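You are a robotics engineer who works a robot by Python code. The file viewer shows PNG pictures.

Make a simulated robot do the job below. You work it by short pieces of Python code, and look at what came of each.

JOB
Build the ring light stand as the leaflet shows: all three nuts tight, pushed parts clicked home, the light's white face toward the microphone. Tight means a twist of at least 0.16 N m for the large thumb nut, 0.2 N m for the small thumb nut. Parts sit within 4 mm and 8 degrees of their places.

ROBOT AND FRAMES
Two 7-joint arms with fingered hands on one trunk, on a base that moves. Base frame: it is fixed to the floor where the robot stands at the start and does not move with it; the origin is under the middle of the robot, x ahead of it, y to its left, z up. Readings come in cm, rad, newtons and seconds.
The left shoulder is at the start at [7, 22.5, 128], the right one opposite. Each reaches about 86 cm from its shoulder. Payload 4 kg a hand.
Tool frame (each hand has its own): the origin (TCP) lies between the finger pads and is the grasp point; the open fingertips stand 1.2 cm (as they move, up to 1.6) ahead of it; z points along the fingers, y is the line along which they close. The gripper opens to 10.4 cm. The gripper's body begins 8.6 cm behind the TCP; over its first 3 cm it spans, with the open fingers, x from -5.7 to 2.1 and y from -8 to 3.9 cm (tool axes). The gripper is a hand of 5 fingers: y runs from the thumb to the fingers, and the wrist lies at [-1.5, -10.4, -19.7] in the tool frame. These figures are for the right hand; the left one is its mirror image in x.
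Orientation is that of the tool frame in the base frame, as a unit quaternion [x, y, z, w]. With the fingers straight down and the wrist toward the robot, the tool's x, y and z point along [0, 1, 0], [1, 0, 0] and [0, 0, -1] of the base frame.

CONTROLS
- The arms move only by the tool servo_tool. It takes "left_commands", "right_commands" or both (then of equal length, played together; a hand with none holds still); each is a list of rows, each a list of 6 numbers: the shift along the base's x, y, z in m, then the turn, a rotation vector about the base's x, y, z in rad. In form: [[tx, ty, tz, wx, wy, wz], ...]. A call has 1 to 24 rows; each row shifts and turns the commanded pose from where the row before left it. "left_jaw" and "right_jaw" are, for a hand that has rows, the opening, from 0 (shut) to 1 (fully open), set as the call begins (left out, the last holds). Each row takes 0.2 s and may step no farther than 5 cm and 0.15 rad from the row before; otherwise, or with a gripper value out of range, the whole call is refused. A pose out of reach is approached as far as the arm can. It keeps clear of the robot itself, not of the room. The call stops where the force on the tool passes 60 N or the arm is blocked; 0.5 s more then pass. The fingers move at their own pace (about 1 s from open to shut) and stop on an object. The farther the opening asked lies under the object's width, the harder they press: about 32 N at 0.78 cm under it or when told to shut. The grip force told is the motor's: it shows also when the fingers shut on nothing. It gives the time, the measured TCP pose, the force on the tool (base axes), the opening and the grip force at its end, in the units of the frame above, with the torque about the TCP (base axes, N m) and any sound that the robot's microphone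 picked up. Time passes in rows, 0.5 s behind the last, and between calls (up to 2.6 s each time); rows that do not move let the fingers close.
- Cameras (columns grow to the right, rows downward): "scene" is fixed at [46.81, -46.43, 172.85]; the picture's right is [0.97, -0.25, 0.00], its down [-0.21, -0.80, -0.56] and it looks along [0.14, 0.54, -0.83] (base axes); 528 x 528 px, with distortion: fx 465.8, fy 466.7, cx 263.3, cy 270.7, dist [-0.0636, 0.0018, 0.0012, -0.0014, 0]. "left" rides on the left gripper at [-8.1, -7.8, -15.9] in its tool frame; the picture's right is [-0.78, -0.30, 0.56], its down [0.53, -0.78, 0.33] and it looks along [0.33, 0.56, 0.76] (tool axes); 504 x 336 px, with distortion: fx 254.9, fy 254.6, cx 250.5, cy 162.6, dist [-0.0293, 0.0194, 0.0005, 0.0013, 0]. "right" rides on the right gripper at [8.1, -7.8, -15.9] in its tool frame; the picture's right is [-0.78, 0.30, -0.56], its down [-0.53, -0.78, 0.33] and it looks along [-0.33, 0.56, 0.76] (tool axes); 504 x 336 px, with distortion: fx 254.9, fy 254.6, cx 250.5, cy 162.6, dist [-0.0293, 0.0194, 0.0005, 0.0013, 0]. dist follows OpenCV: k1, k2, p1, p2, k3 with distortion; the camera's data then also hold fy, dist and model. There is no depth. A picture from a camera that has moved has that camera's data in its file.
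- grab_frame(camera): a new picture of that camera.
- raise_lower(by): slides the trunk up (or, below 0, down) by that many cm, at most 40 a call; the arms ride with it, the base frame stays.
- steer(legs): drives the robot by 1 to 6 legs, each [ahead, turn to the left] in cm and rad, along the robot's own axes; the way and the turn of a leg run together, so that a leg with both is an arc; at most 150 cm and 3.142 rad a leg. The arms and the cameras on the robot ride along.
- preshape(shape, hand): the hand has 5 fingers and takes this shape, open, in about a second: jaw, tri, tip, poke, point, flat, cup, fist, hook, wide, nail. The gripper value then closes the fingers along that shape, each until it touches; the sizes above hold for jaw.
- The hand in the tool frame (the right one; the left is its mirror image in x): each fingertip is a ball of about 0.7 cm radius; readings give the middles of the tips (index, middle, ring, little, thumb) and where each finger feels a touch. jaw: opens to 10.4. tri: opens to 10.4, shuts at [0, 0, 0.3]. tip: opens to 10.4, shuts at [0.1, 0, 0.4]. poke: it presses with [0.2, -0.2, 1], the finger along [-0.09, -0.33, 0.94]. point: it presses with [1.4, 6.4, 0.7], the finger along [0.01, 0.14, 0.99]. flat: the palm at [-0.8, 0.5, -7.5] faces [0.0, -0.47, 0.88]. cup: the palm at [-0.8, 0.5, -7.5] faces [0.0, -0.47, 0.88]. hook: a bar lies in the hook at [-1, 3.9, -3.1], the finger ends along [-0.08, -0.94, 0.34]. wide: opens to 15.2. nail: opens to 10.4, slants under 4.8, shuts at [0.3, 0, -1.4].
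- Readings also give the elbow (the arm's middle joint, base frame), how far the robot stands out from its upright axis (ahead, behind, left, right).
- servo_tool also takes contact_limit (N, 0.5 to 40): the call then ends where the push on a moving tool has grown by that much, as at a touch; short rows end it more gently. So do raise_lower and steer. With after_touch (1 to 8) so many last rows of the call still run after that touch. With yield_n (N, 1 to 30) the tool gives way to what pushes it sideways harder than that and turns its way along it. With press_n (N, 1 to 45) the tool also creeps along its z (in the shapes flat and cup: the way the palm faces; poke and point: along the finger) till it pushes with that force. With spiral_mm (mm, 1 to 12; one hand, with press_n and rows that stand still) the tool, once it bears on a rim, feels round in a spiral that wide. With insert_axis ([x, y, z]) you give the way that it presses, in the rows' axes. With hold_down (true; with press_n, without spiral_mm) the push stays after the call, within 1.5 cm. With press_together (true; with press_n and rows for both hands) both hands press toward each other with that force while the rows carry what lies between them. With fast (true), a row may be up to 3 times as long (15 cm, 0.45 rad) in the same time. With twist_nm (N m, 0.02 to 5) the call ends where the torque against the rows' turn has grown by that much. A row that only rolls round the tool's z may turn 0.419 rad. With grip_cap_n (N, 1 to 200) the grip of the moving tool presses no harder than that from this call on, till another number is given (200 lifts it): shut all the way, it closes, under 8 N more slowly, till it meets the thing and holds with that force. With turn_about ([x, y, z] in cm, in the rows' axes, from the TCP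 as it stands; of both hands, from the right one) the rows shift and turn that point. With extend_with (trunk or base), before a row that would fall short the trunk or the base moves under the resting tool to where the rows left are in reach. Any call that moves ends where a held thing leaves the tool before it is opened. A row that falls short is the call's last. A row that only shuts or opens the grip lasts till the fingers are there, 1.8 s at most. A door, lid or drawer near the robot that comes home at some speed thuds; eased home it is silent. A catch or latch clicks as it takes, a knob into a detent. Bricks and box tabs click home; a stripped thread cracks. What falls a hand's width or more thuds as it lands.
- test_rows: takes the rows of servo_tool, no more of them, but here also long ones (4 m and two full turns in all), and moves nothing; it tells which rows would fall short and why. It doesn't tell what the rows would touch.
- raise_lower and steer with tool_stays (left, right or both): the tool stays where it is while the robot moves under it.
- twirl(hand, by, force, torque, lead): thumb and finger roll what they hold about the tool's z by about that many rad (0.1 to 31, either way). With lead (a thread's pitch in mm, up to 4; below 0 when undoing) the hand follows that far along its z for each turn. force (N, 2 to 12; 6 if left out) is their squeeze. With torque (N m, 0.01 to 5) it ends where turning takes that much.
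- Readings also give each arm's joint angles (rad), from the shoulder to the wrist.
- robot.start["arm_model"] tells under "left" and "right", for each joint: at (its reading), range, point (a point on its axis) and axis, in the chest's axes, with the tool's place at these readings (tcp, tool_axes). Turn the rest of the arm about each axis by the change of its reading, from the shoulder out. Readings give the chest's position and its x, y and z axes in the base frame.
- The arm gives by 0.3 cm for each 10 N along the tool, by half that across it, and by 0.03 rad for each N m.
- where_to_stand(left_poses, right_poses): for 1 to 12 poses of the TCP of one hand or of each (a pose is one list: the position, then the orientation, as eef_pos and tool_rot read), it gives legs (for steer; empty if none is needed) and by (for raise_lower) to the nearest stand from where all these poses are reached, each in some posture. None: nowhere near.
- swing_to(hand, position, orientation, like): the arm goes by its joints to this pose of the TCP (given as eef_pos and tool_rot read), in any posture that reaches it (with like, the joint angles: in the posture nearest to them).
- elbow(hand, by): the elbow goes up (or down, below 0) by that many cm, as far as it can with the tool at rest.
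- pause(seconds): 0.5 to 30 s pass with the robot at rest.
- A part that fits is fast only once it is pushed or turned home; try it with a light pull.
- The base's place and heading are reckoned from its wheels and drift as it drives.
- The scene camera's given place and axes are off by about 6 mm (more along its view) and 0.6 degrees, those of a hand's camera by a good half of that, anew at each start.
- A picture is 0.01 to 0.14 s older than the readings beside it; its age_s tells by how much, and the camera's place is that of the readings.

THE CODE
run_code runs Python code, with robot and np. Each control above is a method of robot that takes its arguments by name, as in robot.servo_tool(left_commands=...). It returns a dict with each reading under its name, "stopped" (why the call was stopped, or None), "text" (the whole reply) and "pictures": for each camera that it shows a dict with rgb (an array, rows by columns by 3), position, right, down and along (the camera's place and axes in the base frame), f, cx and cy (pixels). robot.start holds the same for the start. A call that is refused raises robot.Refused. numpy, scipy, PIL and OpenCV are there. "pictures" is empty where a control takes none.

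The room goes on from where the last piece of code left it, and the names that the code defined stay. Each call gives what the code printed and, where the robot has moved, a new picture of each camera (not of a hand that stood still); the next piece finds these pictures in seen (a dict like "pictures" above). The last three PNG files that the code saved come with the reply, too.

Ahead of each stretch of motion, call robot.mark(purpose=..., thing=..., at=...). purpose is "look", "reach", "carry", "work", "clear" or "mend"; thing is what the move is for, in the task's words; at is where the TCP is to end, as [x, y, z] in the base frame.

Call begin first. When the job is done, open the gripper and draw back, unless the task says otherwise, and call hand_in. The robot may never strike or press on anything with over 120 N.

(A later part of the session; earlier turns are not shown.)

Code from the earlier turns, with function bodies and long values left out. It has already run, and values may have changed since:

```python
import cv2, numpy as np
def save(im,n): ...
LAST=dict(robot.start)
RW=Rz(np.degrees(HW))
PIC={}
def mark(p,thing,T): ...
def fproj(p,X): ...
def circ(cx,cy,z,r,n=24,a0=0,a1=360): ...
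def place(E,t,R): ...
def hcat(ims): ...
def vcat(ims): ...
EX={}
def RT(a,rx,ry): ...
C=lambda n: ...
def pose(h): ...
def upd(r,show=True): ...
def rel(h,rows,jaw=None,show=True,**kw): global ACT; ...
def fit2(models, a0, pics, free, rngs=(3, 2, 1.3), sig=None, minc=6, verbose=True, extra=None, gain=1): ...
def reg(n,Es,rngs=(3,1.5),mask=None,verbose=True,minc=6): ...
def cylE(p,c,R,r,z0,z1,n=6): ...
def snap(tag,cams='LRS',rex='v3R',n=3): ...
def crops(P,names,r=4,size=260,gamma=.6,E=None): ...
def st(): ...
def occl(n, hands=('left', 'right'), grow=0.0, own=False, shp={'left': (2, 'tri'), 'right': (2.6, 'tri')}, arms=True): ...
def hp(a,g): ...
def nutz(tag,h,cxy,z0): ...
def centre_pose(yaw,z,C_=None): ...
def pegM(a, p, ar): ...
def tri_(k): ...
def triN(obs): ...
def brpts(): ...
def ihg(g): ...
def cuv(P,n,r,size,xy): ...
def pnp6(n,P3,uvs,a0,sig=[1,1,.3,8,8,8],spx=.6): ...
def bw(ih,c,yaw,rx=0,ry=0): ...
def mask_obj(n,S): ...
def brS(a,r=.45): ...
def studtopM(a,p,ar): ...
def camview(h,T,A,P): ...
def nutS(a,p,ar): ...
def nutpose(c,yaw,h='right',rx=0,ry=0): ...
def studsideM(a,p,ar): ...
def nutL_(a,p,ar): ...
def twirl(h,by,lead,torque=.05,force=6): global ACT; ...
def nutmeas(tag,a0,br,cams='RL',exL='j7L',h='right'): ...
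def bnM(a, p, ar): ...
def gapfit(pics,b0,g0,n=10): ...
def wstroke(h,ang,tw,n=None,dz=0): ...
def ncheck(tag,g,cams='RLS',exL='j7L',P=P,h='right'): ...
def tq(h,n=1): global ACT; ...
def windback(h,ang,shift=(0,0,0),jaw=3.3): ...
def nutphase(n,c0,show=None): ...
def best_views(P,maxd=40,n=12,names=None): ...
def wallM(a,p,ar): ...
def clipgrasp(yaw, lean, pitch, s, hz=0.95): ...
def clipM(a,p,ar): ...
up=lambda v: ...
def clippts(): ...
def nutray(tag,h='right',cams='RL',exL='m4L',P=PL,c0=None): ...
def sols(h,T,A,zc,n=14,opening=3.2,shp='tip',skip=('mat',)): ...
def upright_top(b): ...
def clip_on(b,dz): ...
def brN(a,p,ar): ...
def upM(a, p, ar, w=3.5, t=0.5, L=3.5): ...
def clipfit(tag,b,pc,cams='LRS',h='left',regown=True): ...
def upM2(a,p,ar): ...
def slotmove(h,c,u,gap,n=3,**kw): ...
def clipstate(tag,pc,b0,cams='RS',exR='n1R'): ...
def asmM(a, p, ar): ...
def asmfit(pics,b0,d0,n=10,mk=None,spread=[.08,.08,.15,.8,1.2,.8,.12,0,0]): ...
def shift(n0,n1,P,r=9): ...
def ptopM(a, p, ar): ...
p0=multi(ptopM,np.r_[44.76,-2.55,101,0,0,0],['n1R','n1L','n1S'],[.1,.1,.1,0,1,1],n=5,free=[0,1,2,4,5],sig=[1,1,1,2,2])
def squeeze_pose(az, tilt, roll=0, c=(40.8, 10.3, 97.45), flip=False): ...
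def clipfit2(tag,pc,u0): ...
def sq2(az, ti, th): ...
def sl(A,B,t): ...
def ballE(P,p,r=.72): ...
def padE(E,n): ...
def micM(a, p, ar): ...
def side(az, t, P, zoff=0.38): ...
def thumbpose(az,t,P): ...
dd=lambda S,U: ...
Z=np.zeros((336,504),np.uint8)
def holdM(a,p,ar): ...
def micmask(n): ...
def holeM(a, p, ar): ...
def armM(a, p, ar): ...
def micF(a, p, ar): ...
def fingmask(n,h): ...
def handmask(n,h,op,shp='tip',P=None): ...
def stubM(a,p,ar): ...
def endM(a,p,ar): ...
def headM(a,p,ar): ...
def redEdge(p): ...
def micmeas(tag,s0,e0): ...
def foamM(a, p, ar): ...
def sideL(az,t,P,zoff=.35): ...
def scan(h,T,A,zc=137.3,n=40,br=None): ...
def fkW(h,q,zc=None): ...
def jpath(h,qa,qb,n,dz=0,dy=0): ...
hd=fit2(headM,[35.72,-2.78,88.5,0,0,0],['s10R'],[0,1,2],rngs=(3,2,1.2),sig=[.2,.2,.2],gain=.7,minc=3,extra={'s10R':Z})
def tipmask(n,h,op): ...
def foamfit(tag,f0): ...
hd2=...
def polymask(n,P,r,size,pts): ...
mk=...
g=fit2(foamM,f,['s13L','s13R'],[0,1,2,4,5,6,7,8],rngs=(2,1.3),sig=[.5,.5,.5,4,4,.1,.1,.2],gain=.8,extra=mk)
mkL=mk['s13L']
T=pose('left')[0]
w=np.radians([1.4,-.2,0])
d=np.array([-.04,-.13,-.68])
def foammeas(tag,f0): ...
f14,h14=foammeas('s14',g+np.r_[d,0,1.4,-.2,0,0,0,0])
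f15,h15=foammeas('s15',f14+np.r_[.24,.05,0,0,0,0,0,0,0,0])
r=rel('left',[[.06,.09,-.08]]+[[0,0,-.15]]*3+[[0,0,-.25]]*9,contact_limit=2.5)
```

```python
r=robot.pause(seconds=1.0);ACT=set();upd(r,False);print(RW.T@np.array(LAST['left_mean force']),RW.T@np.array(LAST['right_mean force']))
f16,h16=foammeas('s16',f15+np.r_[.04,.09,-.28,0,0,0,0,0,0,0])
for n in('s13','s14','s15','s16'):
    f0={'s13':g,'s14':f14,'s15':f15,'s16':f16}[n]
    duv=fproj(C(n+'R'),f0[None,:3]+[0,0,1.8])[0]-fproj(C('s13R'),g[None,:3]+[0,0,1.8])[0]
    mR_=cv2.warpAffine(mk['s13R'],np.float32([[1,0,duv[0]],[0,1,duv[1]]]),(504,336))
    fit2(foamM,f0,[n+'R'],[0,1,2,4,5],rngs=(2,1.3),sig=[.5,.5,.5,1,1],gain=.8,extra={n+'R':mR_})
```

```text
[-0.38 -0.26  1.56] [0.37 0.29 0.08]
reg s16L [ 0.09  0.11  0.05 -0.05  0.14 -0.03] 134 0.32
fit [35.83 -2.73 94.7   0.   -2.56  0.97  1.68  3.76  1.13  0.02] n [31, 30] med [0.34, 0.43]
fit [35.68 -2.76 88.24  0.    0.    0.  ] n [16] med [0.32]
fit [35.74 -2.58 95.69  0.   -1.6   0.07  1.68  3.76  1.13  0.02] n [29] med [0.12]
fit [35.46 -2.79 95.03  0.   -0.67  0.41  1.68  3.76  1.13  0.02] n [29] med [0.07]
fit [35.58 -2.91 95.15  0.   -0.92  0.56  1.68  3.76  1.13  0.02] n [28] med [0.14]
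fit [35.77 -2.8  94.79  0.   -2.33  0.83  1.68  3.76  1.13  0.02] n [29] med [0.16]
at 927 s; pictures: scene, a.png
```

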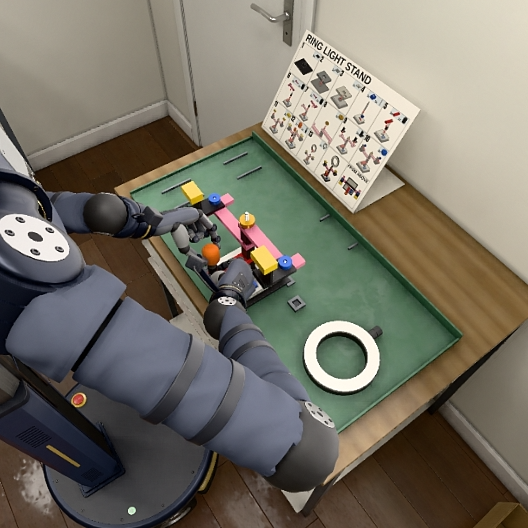

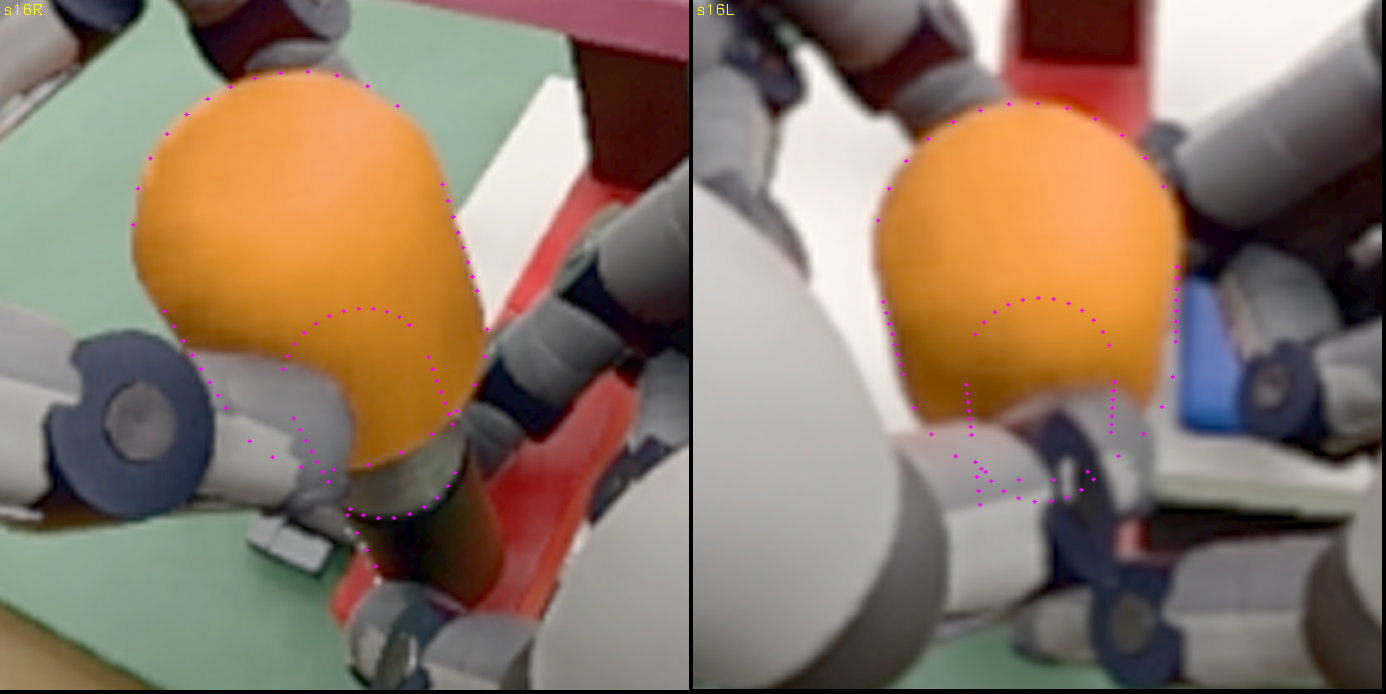

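```python
r=rel('left',[[-.06,-.025,.02],[-.06,-.025,0],[0,0,0]]+[[0,0,-.12]]*3+[[0,0,-.25]]*8,contact_limit=2.5);print(r.get('heard'))
snap('s17','LR',rex=None,n=4);EX['s17L']=EX['s15L'].copy();EX['s17R']=EX['s13R'].copy()
save(crops([35.72,-2.78,94],['s17R','s17L'],r=4.5,size=690),'a.png')
```

```text
t 928.5 stopped: stopped in row 6 (left hand): the force on the tool changed by as much as was asked; the commanded pose now lies on the row's line, as far along as the tool got | chest z 137.23
  left [35.62 -2.66 96.65] y [0.91 0.41 0.04] z [ 0.26 -0.5  -0.82] F [0.61 0.52 1.3 ] M [ 0.02 -0.02  0.01] w 2.94 g 8.1 
    q [-0.2   0.23 -0.89  2.15  2.55  1.17 -1.58]
  > left_touch: [[-0.1, 1.72, 0.26], -, -, -, [-0.12, -1.3, 0.29]]
  > right_touch: [[-0.01, 0.78, 0.53], -, -, -, [0.01, -1.14, 0.36]]
  > left joints allow a turn about the tool's z of: [4.712, -0.524]
  > stopped in row 6 (left hand): the force on the tool changed by as much as was asked; the commanded pose now lies on the row's line, as far along as the tool got
None
at 928 s; pictures: scene, a.png
```

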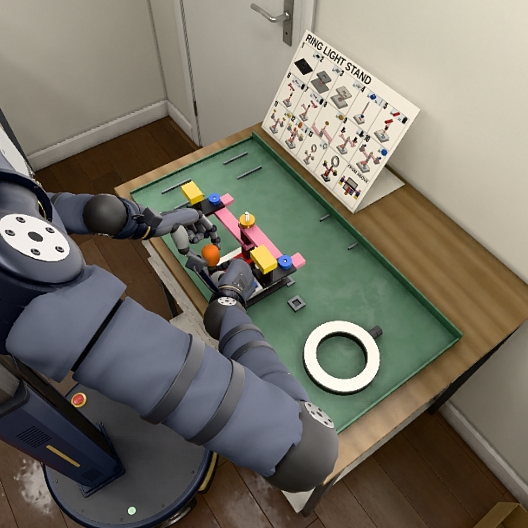

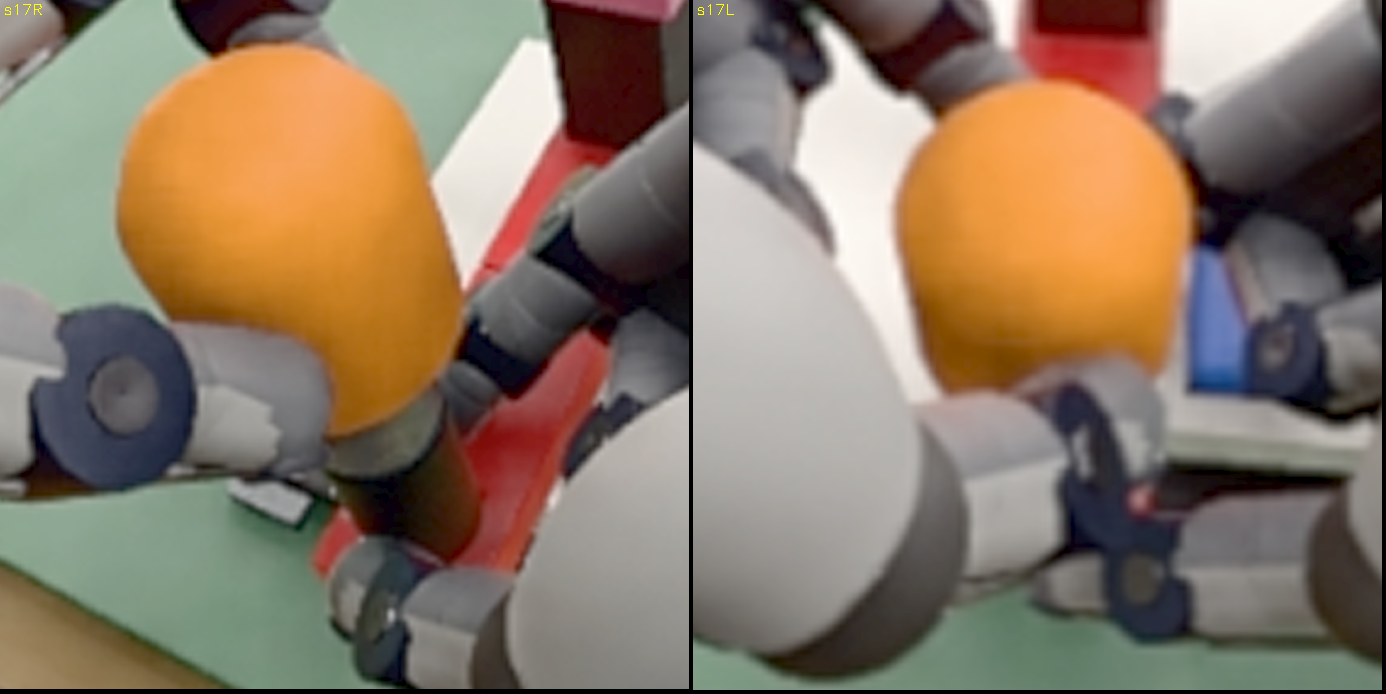

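```python
r=robot.pause(seconds=1.0);ACT=set();upd(r,False);print(RW.T@np.array(LAST['left_mean force']),RW.T@np.array(LAST['right_mean force']))
f17,h17=foammeas('s17',f16+np.r_[-.1,-.05,0,0,0,0,0,0,0,0])
def fR(n,f0,z):
    duv=fproj(C(n+'R'),f0[None,:3]+[0,0,1.8])[0]-fproj(C('s13R'),g[None,:3]+[0,0,1.8])[0]
    mR_=cv2.warpAffine(mk['s13R'],np.float32([[1,0,duv[0]],[0,1,duv[1]]]),(504,336));f0=f0.copy();f0[2]=z
    return fit2(foamM,f0,[n+'R'],[0,1,4,5],rngs=(3,2,1.3),sig=[.5,.5,3,3],gain=.8,extra={n+'R':mR_})
fa=fR('s16',f16,94.72);fb=fR('s17',f17,94.72)
save(hcat([crops([35.72,-2.78,93.8],['s17R'],r=2.4,size=690,gamma=.5,E=lambda p:[foamM(fb,p,fb),headM(h17,p,h17)]),crops([35.72,-2.78,93.8],['s10R'],r=2.4,size=690,gamma=.5,E=lambda p:[headM(hd,p,hd)])]),'a.png')
```

```text
[ 0.74 -0.12  1.54] [0.01 0.42 0.15]
reg s17L [-0.01  0.19  0.05 -0.1   0.2  -0.12] 134 0.27
fit [35.68 -2.81 94.71  0.   -2.32  1.06  1.68  3.76  1.13  0.02] n [31, 29] med [0.2, 0.08]
fit [35.62 -2.8  88.24  0.    0.    0.  ] n [14] med [0.14]
fit [35.8  -2.78 94.72  0.   -3.17  1.37  1.68  3.76  1.13  0.02] n [29] med [0.25]
fit [35.69 -2.81 94.72  0.   -1.6   0.08  1.68  3.76  1.13  0.02] n [29] med [0.06]
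at 929 s; pictures: scene, a.png
```

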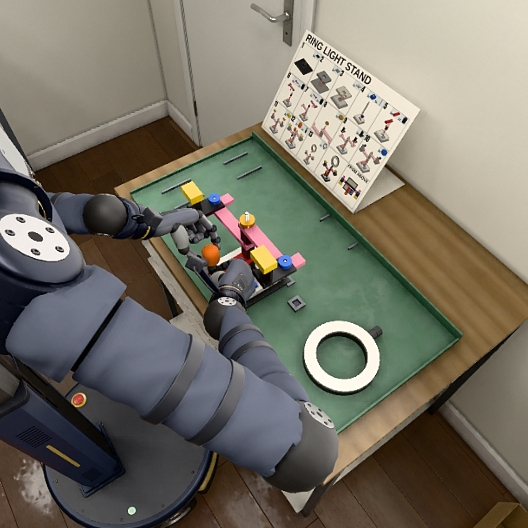

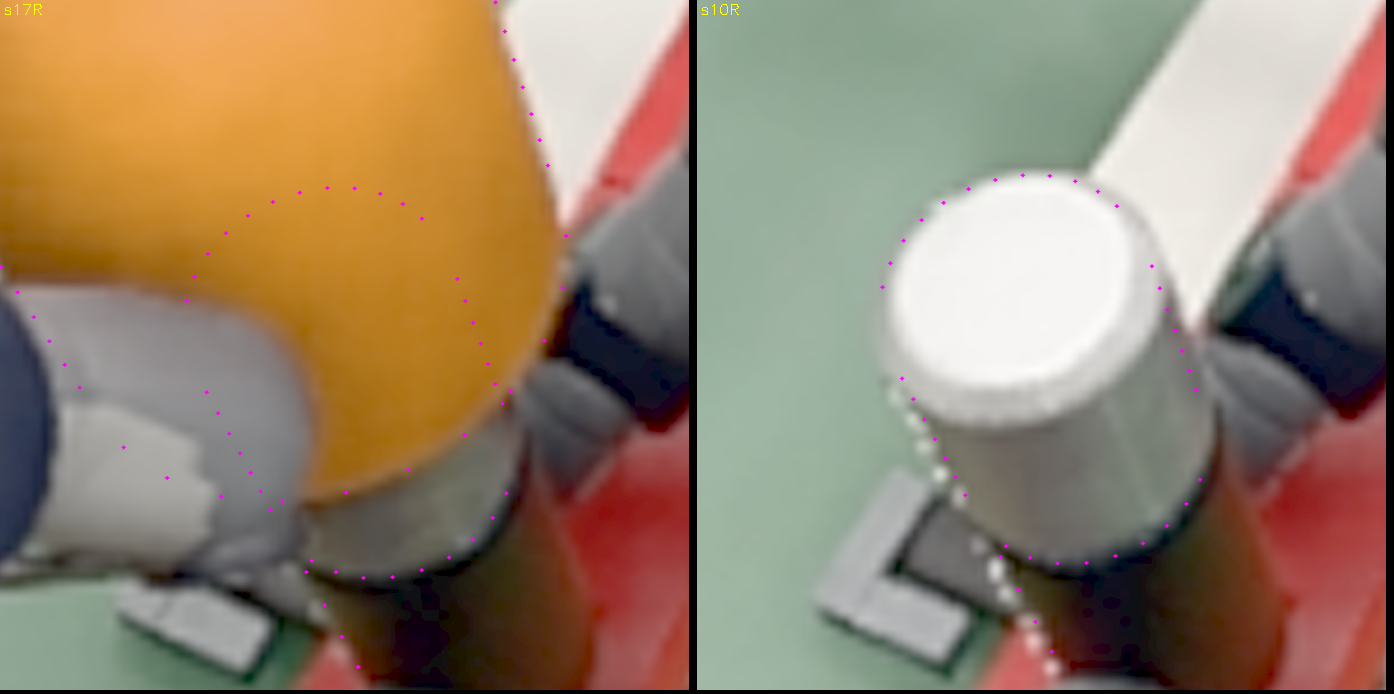

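```python
def head2(a,p,ar):
    # origin: middle of the top face; a[6] its radius, a[7] side radius, a[8] length of the head
    R=RT(0,a[4],a[5]);v=(p['position']-ar[:3]);az=np.degrees(np.arctan2(v[1],v[0]))
    return np.vstack([place(circ(0,0,0,a[6],24),a[:3],R),place(circ(0,0,-a[8],a[7],12,az-65,az+65),a[:3],R),cylE(p,a[:3],R,a[7],-2.2,-.3,7),cylE(p,a[:3],R,a[7],-4.6,-2.8,7)[7:]])
H10=fit2(head2,[35.71,-2.73,94.72,0,0,0,.85,1.0,2.35],['s10R'],[0,1,4,5,6,7,8],rngs=(1.6,1.2,1.0),sig=[.2,.2,1,1,.1,.1,.2],gain=1.0,minc=3,extra={'s10R':Z})
def head3(a,p,ar):return head2(a,p,ar)[24:]
out=[]
for n,f0 in(('s10',None),('s15',f15),('s16',fa),('s17',fb)):
    mm=Z if f0 is None else mask_obj(n+'R',np.array([[*f0[:2],f0[2]+z,1.72] for z in(.75,1.7)]))|polymask(n+'R',[35.72,-2.78,93.8],2.4,690,[(0,250),(300,300),(320,560),(0,620)])
    out.append(fit2(head3,H10,[n+'R'],[0,1],rngs=(2,1.2),sig=[.3,.3],gain=.8,minc=3,extra={n+'R':mm}))
save(hcat([crops([35.72,-2.78,93.8],['s17R'],r=2.4,size=690,gamma=.5,E=lambda p:[foamM(fb,p,fb),head2(out[-1],p,out[-1])]),crops([35.72,-2.78,93.8],['s10R'],r=2.4,size=690,gamma=.8,E=lambda p:[head2(H10,p,H10)])]),'a.png')
```

```text
fit [35.7  -2.77 94.72  0.    0.48 -0.87  0.82  0.98  2.14] n [57] med [0.14]
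fit [35.69 -2.78 94.72  0.    0.48 -0.87  0.82  0.98  2.14] n [33] med [0.14]
fit [35.69 -2.81 94.72  0.    0.48 -0.87  0.82  0.98  2.14] n [17] med [0.17]
fit [35.65 -2.84 94.72  0.    0.48 -0.87  0.82  0.98  2.14] n [18] med [0.19]
fit [35.59 -2.88 94.72  0.    0.48 -0.87  0.82  0.98  2.14] n [15] med [0.19]
at 929 s; pictures: a.png
```

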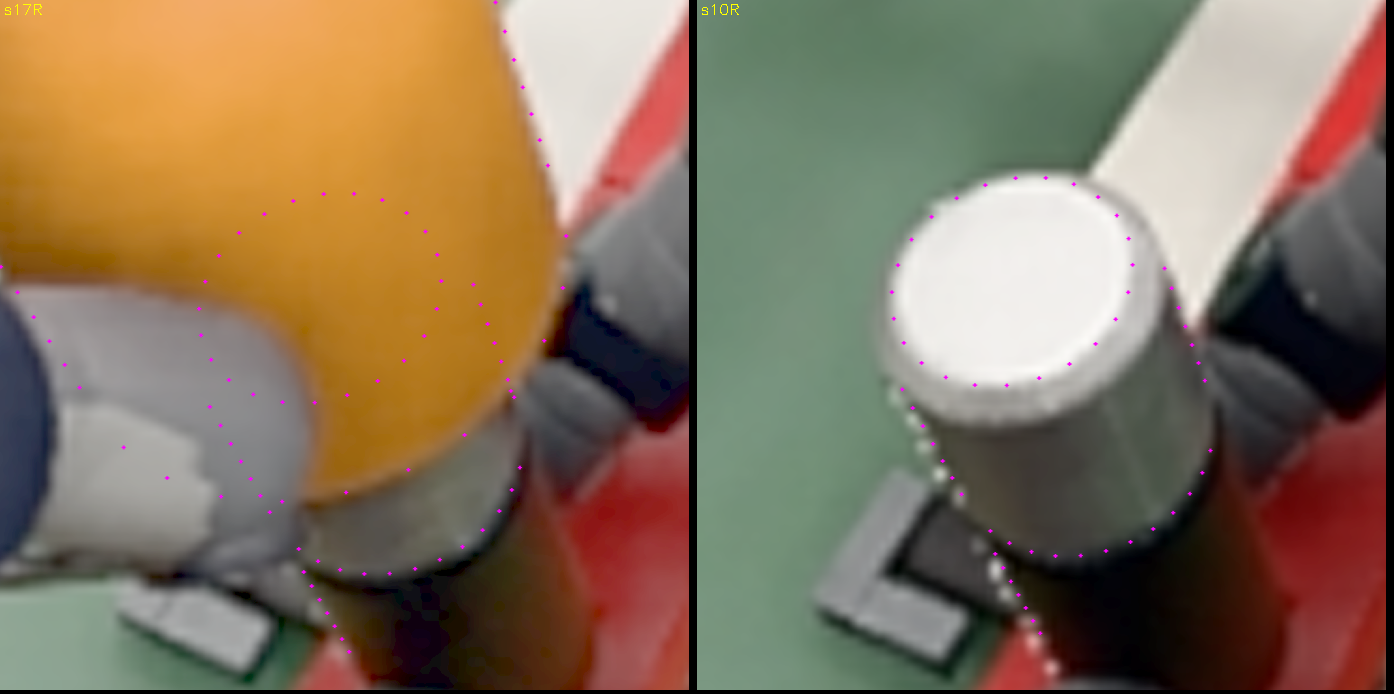

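```python
r=rel('left',[[-.03,-.03,0]]*5+[[0,0,0]]*4,contact_limit=3.0);print(r.get('heard'))
print(RW.T@np.array(LAST['left_mean force']))
f18,h18=foammeas('s18',f17+np.r_[-.1,-.1,0,0,0,0,0,0,0,0])
fc=fR('s18',f18,94.72)
mm=mask_obj('s18R',np.array([[*fc[:2],fc[2]+z,1.72] for z in(.75,1.7)]))|polymask('s18R',[35.72,-2.78,93.8],2.4,690,[(0,250),(300,300),(320,560),(0,620)])
H18=fit2(head3,H10,['s18R'],[0,1],rngs=(2,1.2),sig=[.3,.3],gain=.8,minc=3,extra={'s18R':mm})
```

```text
t 931.4 stopped: None | chest z 137.23
  left [35.48 -2.76 96.67] y [0.91 0.41 0.04] z [ 0.26 -0.5  -0.82] F [1.21 1.58 2.4 ] M [ 0.01 -0.    0.  ] w 2.9 g 8.3 
    q [-0.21  0.23 -0.9   2.15  2.54  1.17 -1.57]
  > left_mean force: [0.36, 0.9, 2.01]
  > left_touch: [[-0.07, 1.64, 0.27], -, -, -, [-0.19, -1.44, 0.37]]
  > right_mean force: [0.24, -0.47, 0.22]
  > right_touch: [[0.02, 1.03, 0.62], -, -, -, [0.1, -1.09, 0.33]]
  > left joints allow a turn about the tool's z of: [4.712, -0.524]
None
[0.65 0.72 2.01]
reg s18L [-0.03  0.14  0.05 -0.02  0.15 -0.01] 140 0.28
fit [35.62 -2.88 94.65  0.   -1.45  0.71  1.68  3.76  1.13  0.02] n [31, 29] med [0.12, 0.2]
fit [35.6  -2.86 88.24  0.    0.    0.  ] n [12] med [0.18]
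fit [35.62 -2.91 94.72  0.   -0.68 -0.68  1.68  3.76  1.13  0.02] n [29] med [0.09]
fit [35.59 -2.93 94.72  0.    0.48 -0.87  0.82  0.98  2.14] n [13] med [0.29]
at 931 s; pictures: scene, a.png
```

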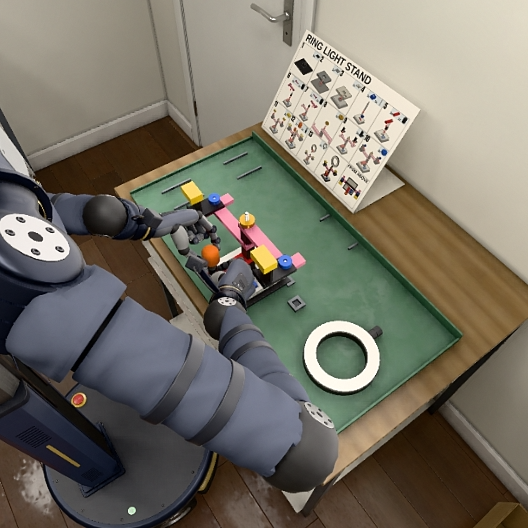

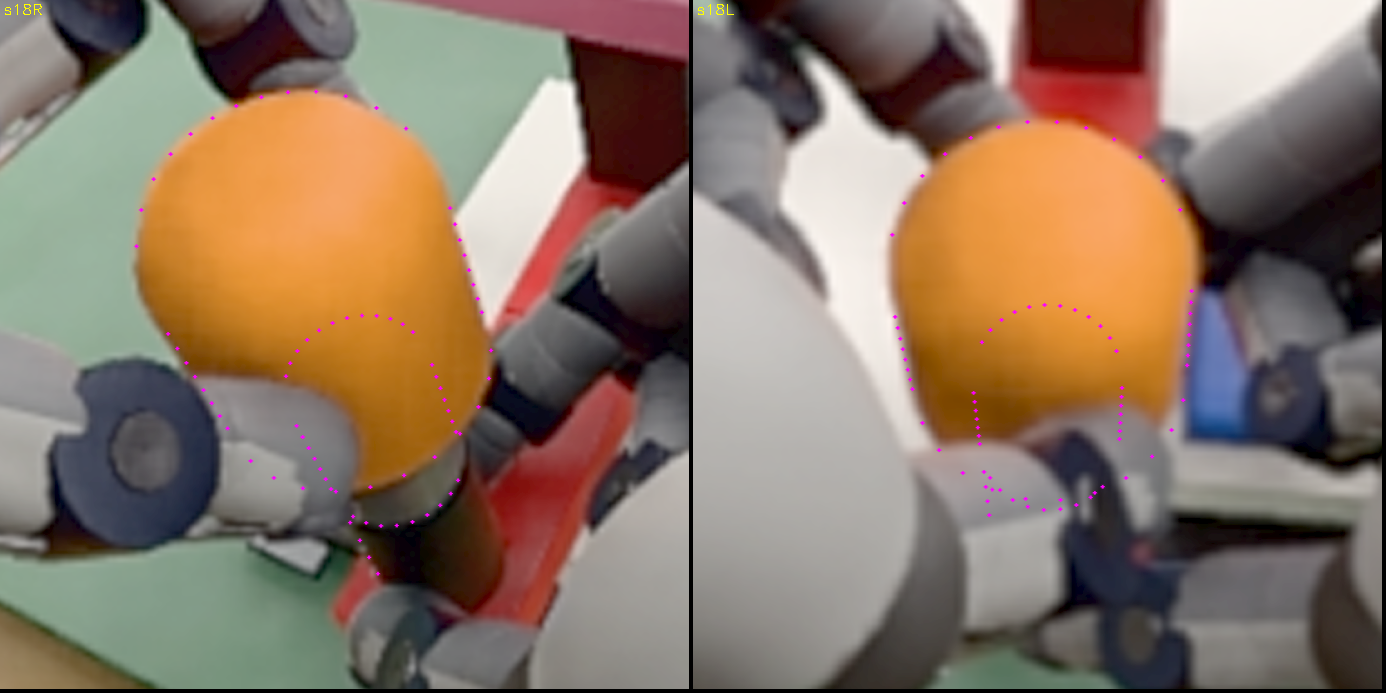

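```python
def orange_stats(n):
    im=PIC[n]['f32'];o=np.clip((im[...,0]-im[...,2])/np.maximum(im[...,0],20)*2.2-.45,0,1)
    # sub-pixel top and side edges
    top=[];
    for x in range(246,262):
        col=o[172:195,x];i=np.argmax(col>.5);top.append(172+i-(col[i]-.5)/max(col[i]-col[i-1],1e-3))
    L=[];R=[]
    for y in range(198,212):
        row=o[y,222:288];i=np.argmax(row>.5);L.append(222+i-(row[i]-.5)/max(row[i]-row[i-1],1e-3));row=row[::-1];i=np.argmax(row>.5);R.append(287-i+(row[i]-.5)/max(row[i]-row[i-1],1e-3))
    return np.median(top),np.median(L),np.median(R)
for n in('s12L','s13L','s14L','s15L','s16L','s17L','s18L'):print(n,np.round(orange_stats(n),2))
T,A=pose('left');p=C('s18L');top=f18[:3]+[0,0,2.9]
for d in([.1,0,0],[0,.1,0],[0,0,.1]):print(d,fproj(p,np.array([top+d]))[0]-fproj(p,np.array([top]))[0])
save(crops([35.72,-2.78,94.3],['s15R','s16R','s17R','s18R'],r=2.4,size=690,gamma=.5),'a.png')
```

```text
s12L [180.46 229.38 278.57]
s13L [-328.    230.72  278.2 ]
s14L [-328.    231.14  278.57]
s15L [-328.    230.93  278.76]
s16L [-328.    231.24  278.83]
s17L [-328.    230.94  278.58]
s18L [-328.    230.97  278.37]
[0.1, 0, 0] [ 0.15 -1.21]
[0, 0.1, 0] [-1.36 -0.13]
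[0, 0, 0.1] [-0.02 -0.66]
at 931 s; pictures: a.png
```

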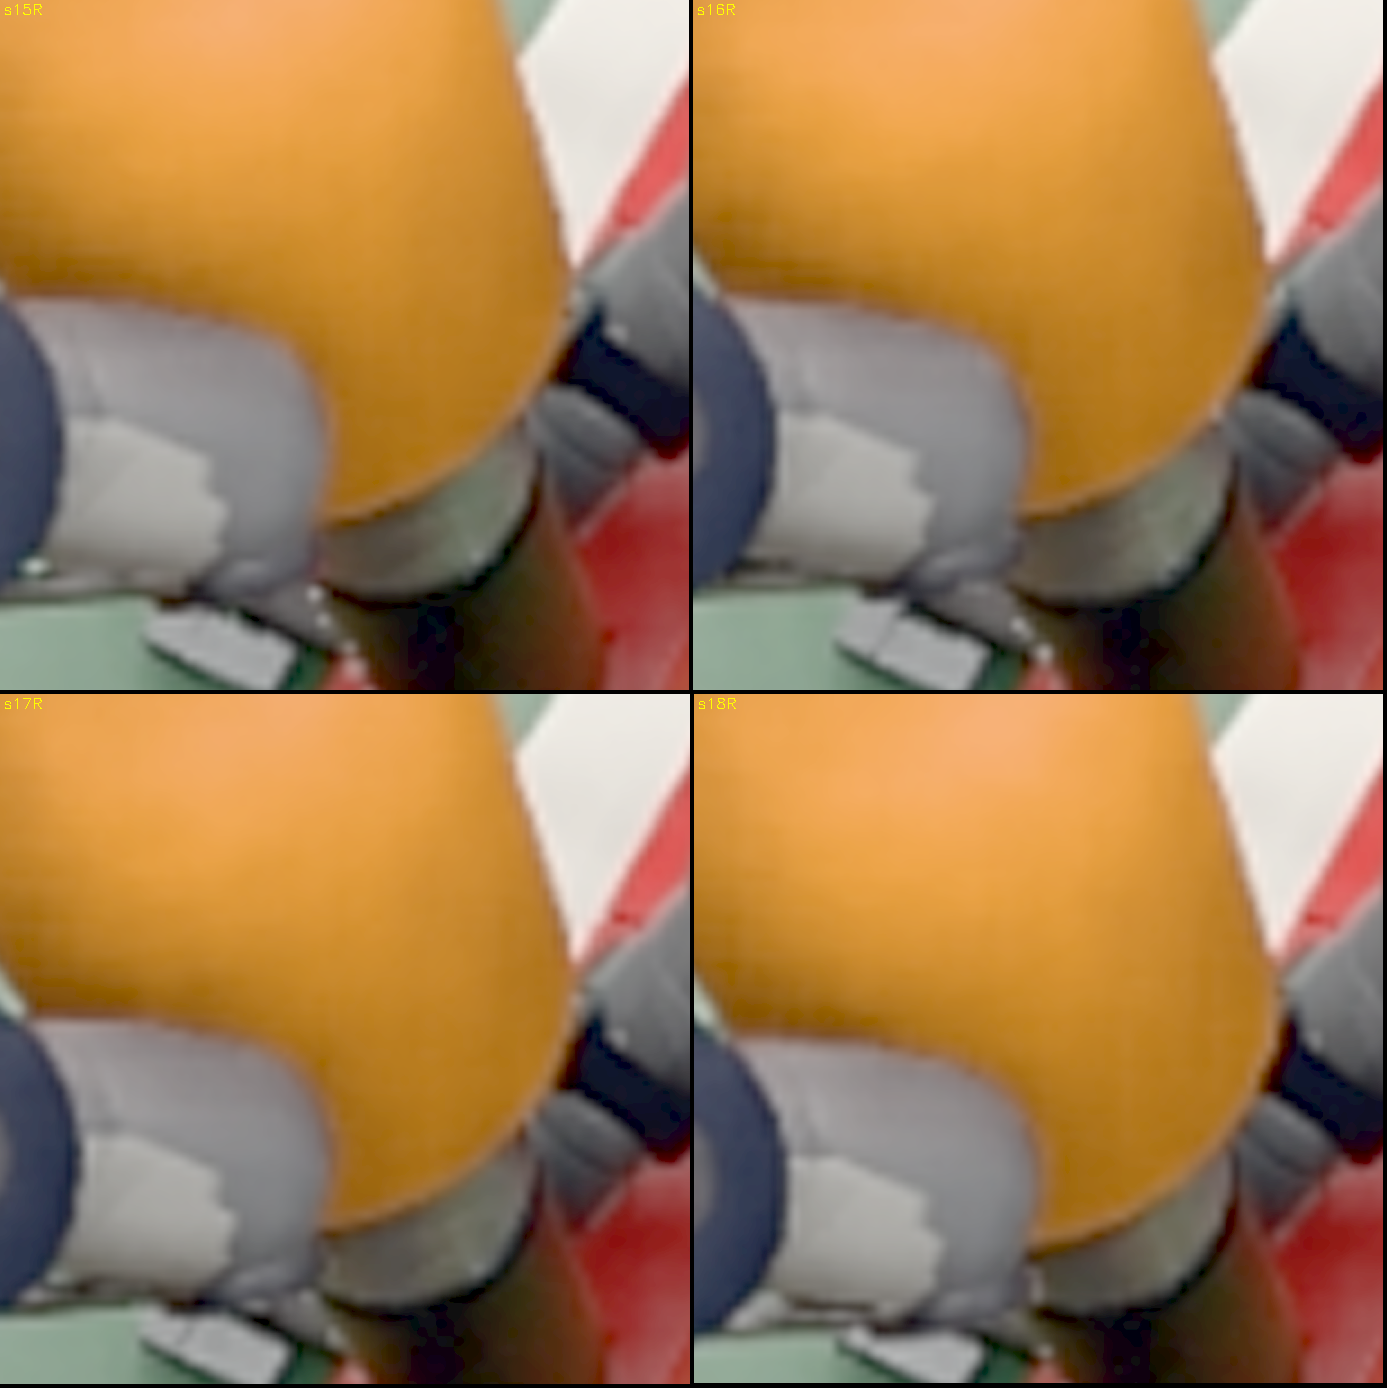

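```python
mark('work','orange foam',pose('left')[0]+[0,0,-2.1])
r=rel('left',[[0,0,0]]*4,press_n=3,spiral_mm=3,insert_axis=[0,0,-1]);print(r.get('heard'))
snap('s19','LR',rex=None,n=4);EX['s19L']=EX['s15L'].copy();EX['s19R']=EX['s13R'].copy()
save(crops([35.72,-2.78,94],['s19R','s19L'],r=4.5,size=690),'a.png')
```

```text
t 941.2 stopped: stopped in row 4 (left hand): it sank and bears again, or is held from two sides; the commanded pose is now the measured one | chest z 137.23
  left [35.49 -2.82 94.5 ] y [0.91 0.41 0.04] z [ 0.26 -0.51 -0.82] F [ 0.51 -1.25  2.1 ] M [ 0.04  0.01 -0.04] w 2.99 g 7.8 
    q [-0.21  0.24 -0.9   2.09  2.52  1.1  -1.52]
  > left_mean force: [0.39, -0.18, 1.31]
  > left_touch: [[-0.02, 1.68, 0.27], -, -, -, [-0.01, -1.48, 0.29]]
  > right_mean force: [-0.26, 0.28, 0.18]
  > right_touch: [[-0.06, 1.0, 0.48], -, -, -, [0.01, -1.1, 0.31]]
  > left joints allow a turn about the tool's z of: [5.236, -0.698]
  > the left tool went since the first touch: [-0.03, -0.01, -2.24]
  > heard: snap
  > stopped in row 4 (left hand): it sank and bears again, or is held from two sides; the commanded pose is now the measured one
snap
at 941 s; pictures: scene, left, a.png
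```

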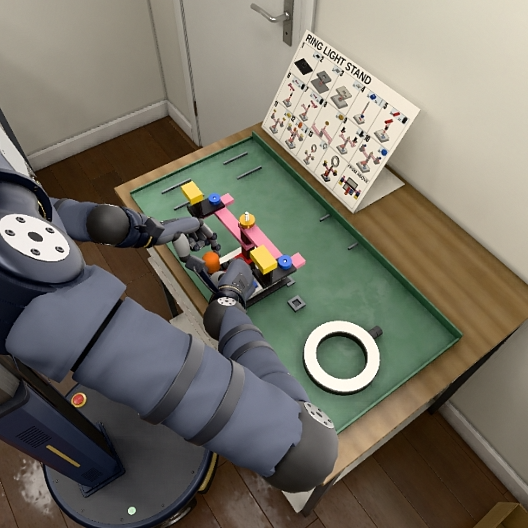

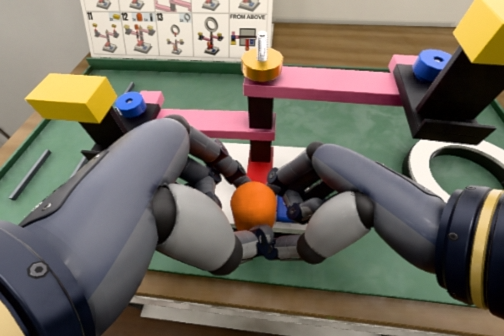

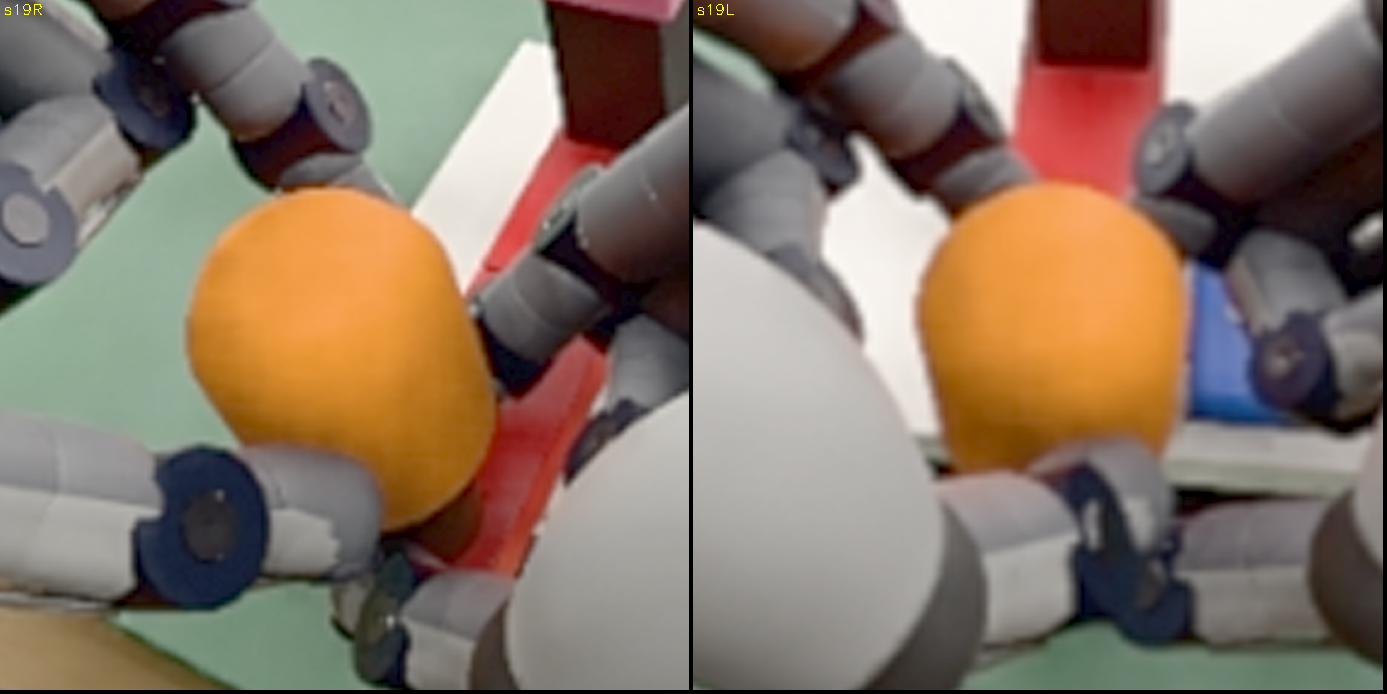

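```python
mark('work','orange foam',pose('left')[0]+[0,0,.5])
r=rel('left',[[0,0,.12]]*6,contact_limit=3.5);print(r.get('heard'))
r=robot.pause(seconds=0.5);ACT=set();upd(r,False);print(RW.T@np.array(LAST['left_mean force']),RW.T@np.array(LAST['right_mean force']))
snap('s20','LRS',rex=None,n=4);EX['s20L']=np.zeros(6);EX['s20R']=EX['s13R'].copy()
```

```text
t 942.9 stopped: stopped in row 5 (left hand): the force on the tool changed by as much as was asked; the commanded pose now lies on the row's line, as far along as the tool got | chest z 137.23
  left [35.51 -2.55 94.8 ] y [0.91 0.41 0.04] z [ 0.26 -0.51 -0.82] F [ 0.39  0.5  -0.3 ] M [-0.03  0.01 -0.02] w 2.96 g 8.1 
    q [-0.21  0.24 -0.9   2.09  2.53  1.11 -1.52]
  > left_touch: [[0.05, 1.72, 0.32], -, -, -, [0.05, -1.48, 0.31]]
  > right_touch: [[0.11, 0.96, 0.34], -, -, -, [0.0, -1.1, 0.37]]
  > left joints allow a turn about the tool's z of: [5.236, -0.698]
  > heard: pop
  > stopped in row 5 (left hand): the force on the tool changed by as much as was asked; the commanded pose now lies on the row's line, as far along as the tool got
pop
[-0.27  0.13  0.44] [-0.48 -0.09  0.81]
at 943 s; pictures: scene, right
```

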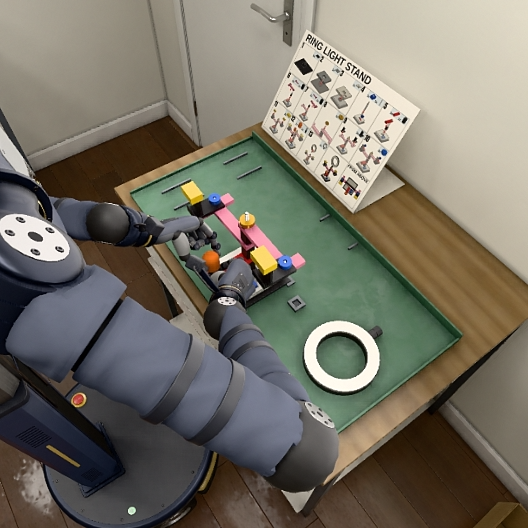

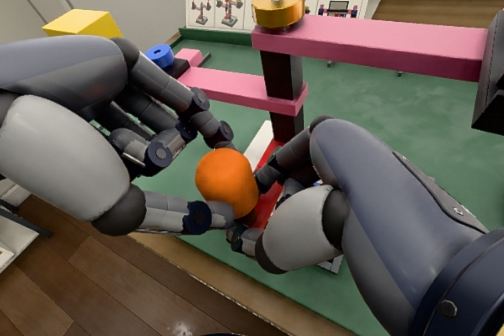

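```python
save(crops([35.72,-2.78,91],['s10R','s19R','s20R'],r=3.5,size=460,gamma=.5),'a.png')
def flow(n0,n1,box):
    x0,y0,x1,y1=box;a=cv2.cvtColor(PIC[n0]['f32'],cv2.COLOR_RGB2GRAY)[y0:y1,x0:x1];b=cv2.cvtColor(PIC[n1]['f32'],cv2.COLOR_RGB2GRAY)[y0:y1,x0:x1]
    try:
        _,W=cv2.findTransformECC(a,b,np.eye(2,3,dtype=np.float32),cv2.MOTION_TRANSLATION,(3,100,1e-5),None,1);return W[:,2].round(2)
    except Exception as e:return None
for nm,box in dict(nut=(250,2,312,34),hubL=(255,80,310,118),clipL=(45,10,125,60),rightarm=(400,15,490,90),floor=(20,200,120,300)).items():
    print(nm,[flow('s13R',n,box) for n in('s18R','s19R','s20R')])
f19=fR('s19',f18+np.r_[0,0,-2.2,0,0,0,0,0,0,0],92.5);f20=fR('s20',f18+np.r_[0,0,-1.9,0,0,0,0,0,0,0],92.8)
save(vcat([cv2.resize(PIC[n]['rgb'],None,fx=2,fy=2,interpolation=cv2.INTER_CUBIC) for n in('s19R','s20R')]),'b.png')
```

```text
nut [array([-1.23, -2.39], dtype=float32), array([-0.53, -3.1 ], dtype=float32), array([-0.63, -1.47], dtype=float32)]
hubL [array([-0.92, -1.76], dtype=float32), array([-0.3, -2.2], dtype=float32), array([-0.52, -1.19], dtype=float32)]
clipL [array([15.51,  8.48], dtype=float32), None, None]
rightarm [array([ 1.59, -5.31], dtype=float32), array([ 2.58, -5.53], dtype=float32), array([ 0.07, -2.06], dtype=float32)]
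floor [array([-0.42,  0.25], dtype=float32), array([-0.84, -0.08], dtype=float32), array([-0.8 , -0.12], dtype=float32)]
fit [35.56 -2.95 92.5   0.   -1.16 -1.79  1.68  3.76  1.13  0.02] n [28] med [0.22]
fit [35.51 -2.93 92.8   0.    0.32 -2.62  1.68  3.76  1.13  0.02] n [27] med [0.2]
at 943 s; pictures: a.png, b.png
```

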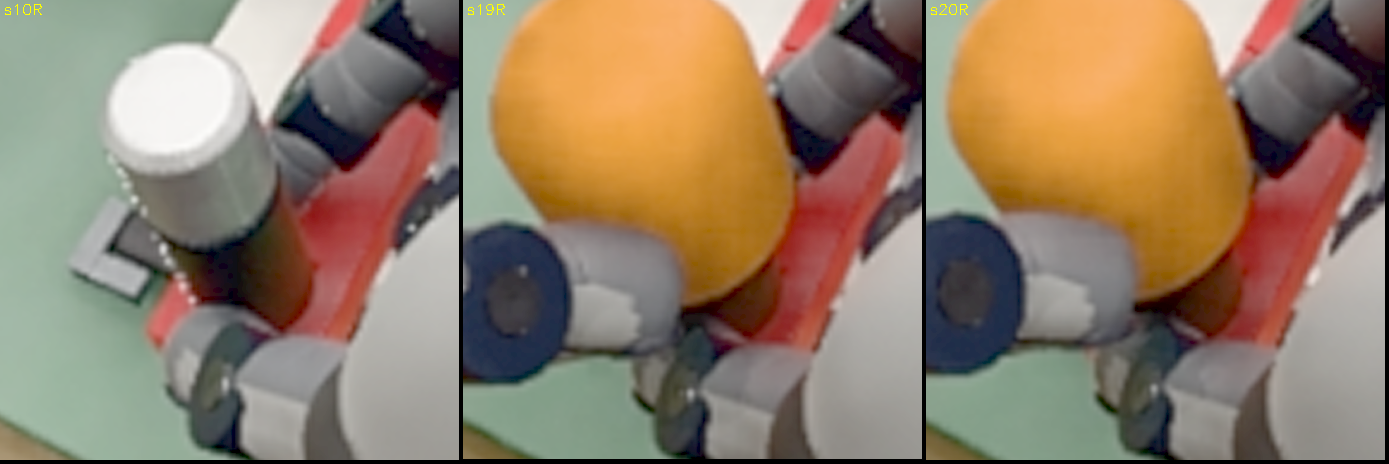

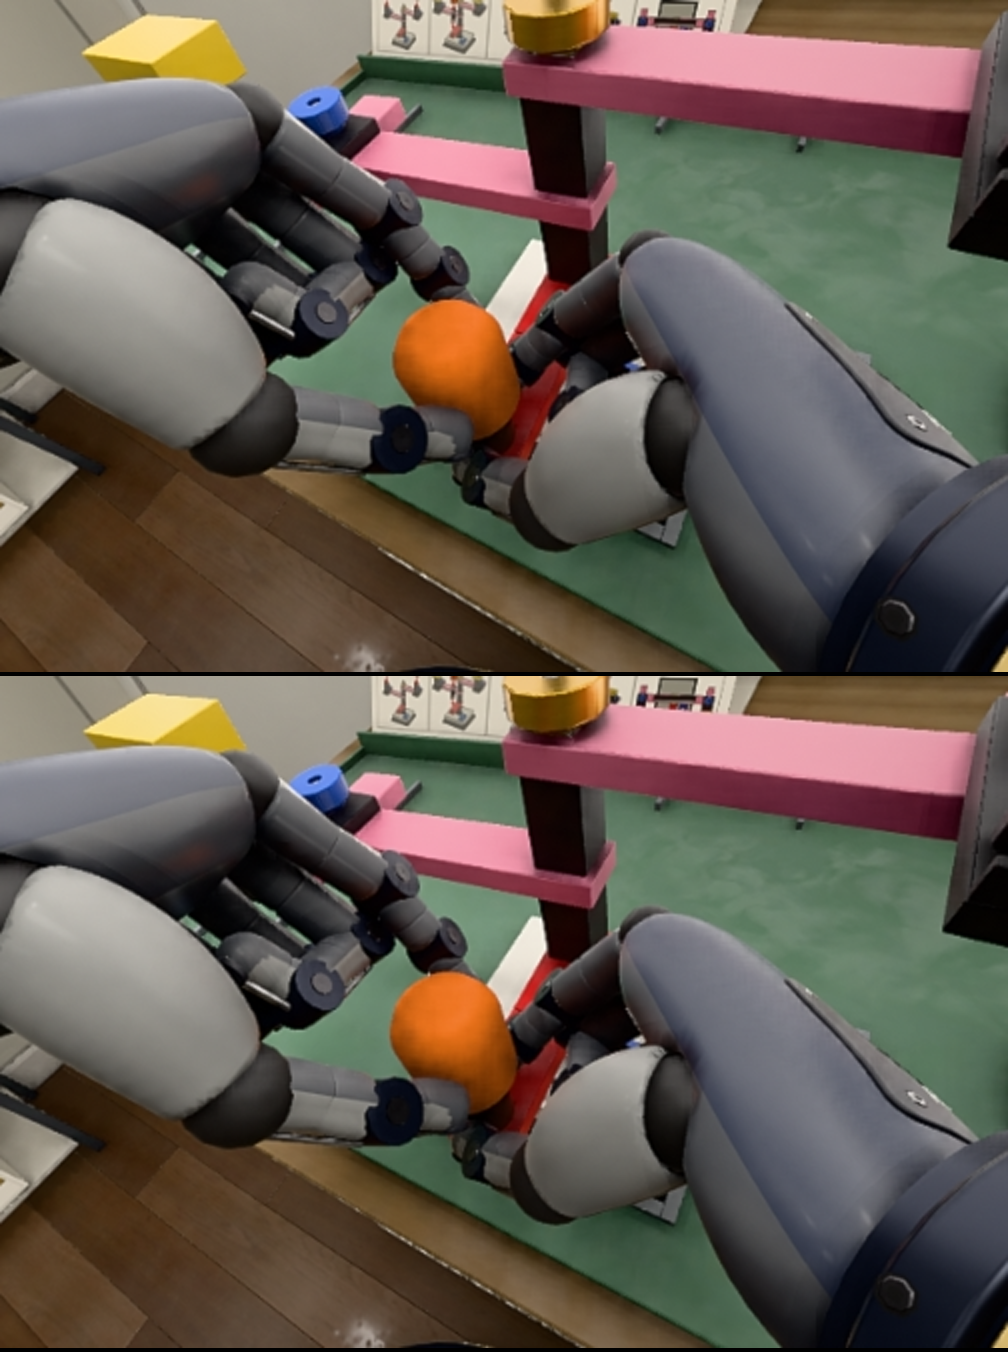

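```python
mark('mend','orange foam',pose('left')[0]+[0,0,-.35])
r=rel('right',[[0,0,.08]]*3,contact_limit=1.2);print(r.get('heard'))
r=rel('left',[[0,0,.25],[0,0,.25]],contact_limit=2.0,show=False);print(r.get('heard'),r['stopped'],pose('left')[0])
r=rel('left',[[0,0,-.25]]*2+[[0,0,-.08]]*8,contact_limit=4.0);print(r.get('heard'))
r=robot.pause(seconds=0.5);ACT=set();upd(r,False);print(RW.T@np.array(LAST['left_mean force']),RW.T@np.array(LAST['right_mean force']))
snap('s21','R',rex=None,n=4);EX['s21R']=EX['s13R'].copy()
save(crops([35.72,-2.78,92],['s19R','s20R','s21R'],r=3.5,size=460,gamma=.5),'a.png')
```

```text
t 944.6 stopped: stopped in row 3 (right hand): the force on the tool changed by as much as was asked; the commanded pose now lies on the row's line, as far along as the tool got | chest z 137.23
  right [35.84 -3.04 90.54] y [ 0.98  0.2  -0.02] z [-0.16  0.7  -0.69] F [0.57 0.11 0.  ] M [ 0.   -0.02 -0.02] w 1.45 g 4.1 
    q [ 0.77  0.83 -1.83  1.9   2.58  0.37 -0.62]
  > left_touch: [[-0.04, 1.69, 0.27], -, -, -, [-0.02, -1.51, 0.28]]
  > right_touch: [[-0.03, 0.89, 0.47], -, -, -, [-0.07, -1.01, 0.21]]
  > right joints allow a turn about the tool's z of: [0.349, -0.175]
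  > stopped in row 3 (right hand): the force on the tool changed by as much as was asked; the commanded pose now lies on the row's line, as far along as the tool got
None
None None [35.53 -2.56 95.24]
t 947.9 stopped: stopped in row 10 (left hand): the force on the tool changed by as much as was asked; the commanded pose now lies on the row's line, as far along as the tool got | chest z 137.23
  left [35.49 -2.65 94.54] y [0.91 0.41 0.04] z [ 0.26 -0.51 -0.82] F [1.43 0.12 2.1 ] M [-0.02 -0.02  0.02] w 2.98 g 8.1 
    q [-0.21  0.24 -0.9   2.09  2.52  1.11 -1.52]
  > left_touch: [[0.04, 1.7, 0.27], -, -, -, [-0.03, -1.48, 0.34]]
  > right_touch: [[-0.1, 0.9, 0.38], -, -, -, [-0.01, -1.0, 0.25]]
  > left joints allow a turn about the tool's z of: [5.236, -0.698]
  > heard: snap
  > stopped in row 10 (left hand): the force on the tool changed by as much as was asked; the commanded pose now lies on the row's line, as far along as the tool got
snap
[0.29 0.13 2.28] [ 0.09 -0.34 -0.16]
at 948 s; pictures: scene, a.png
```

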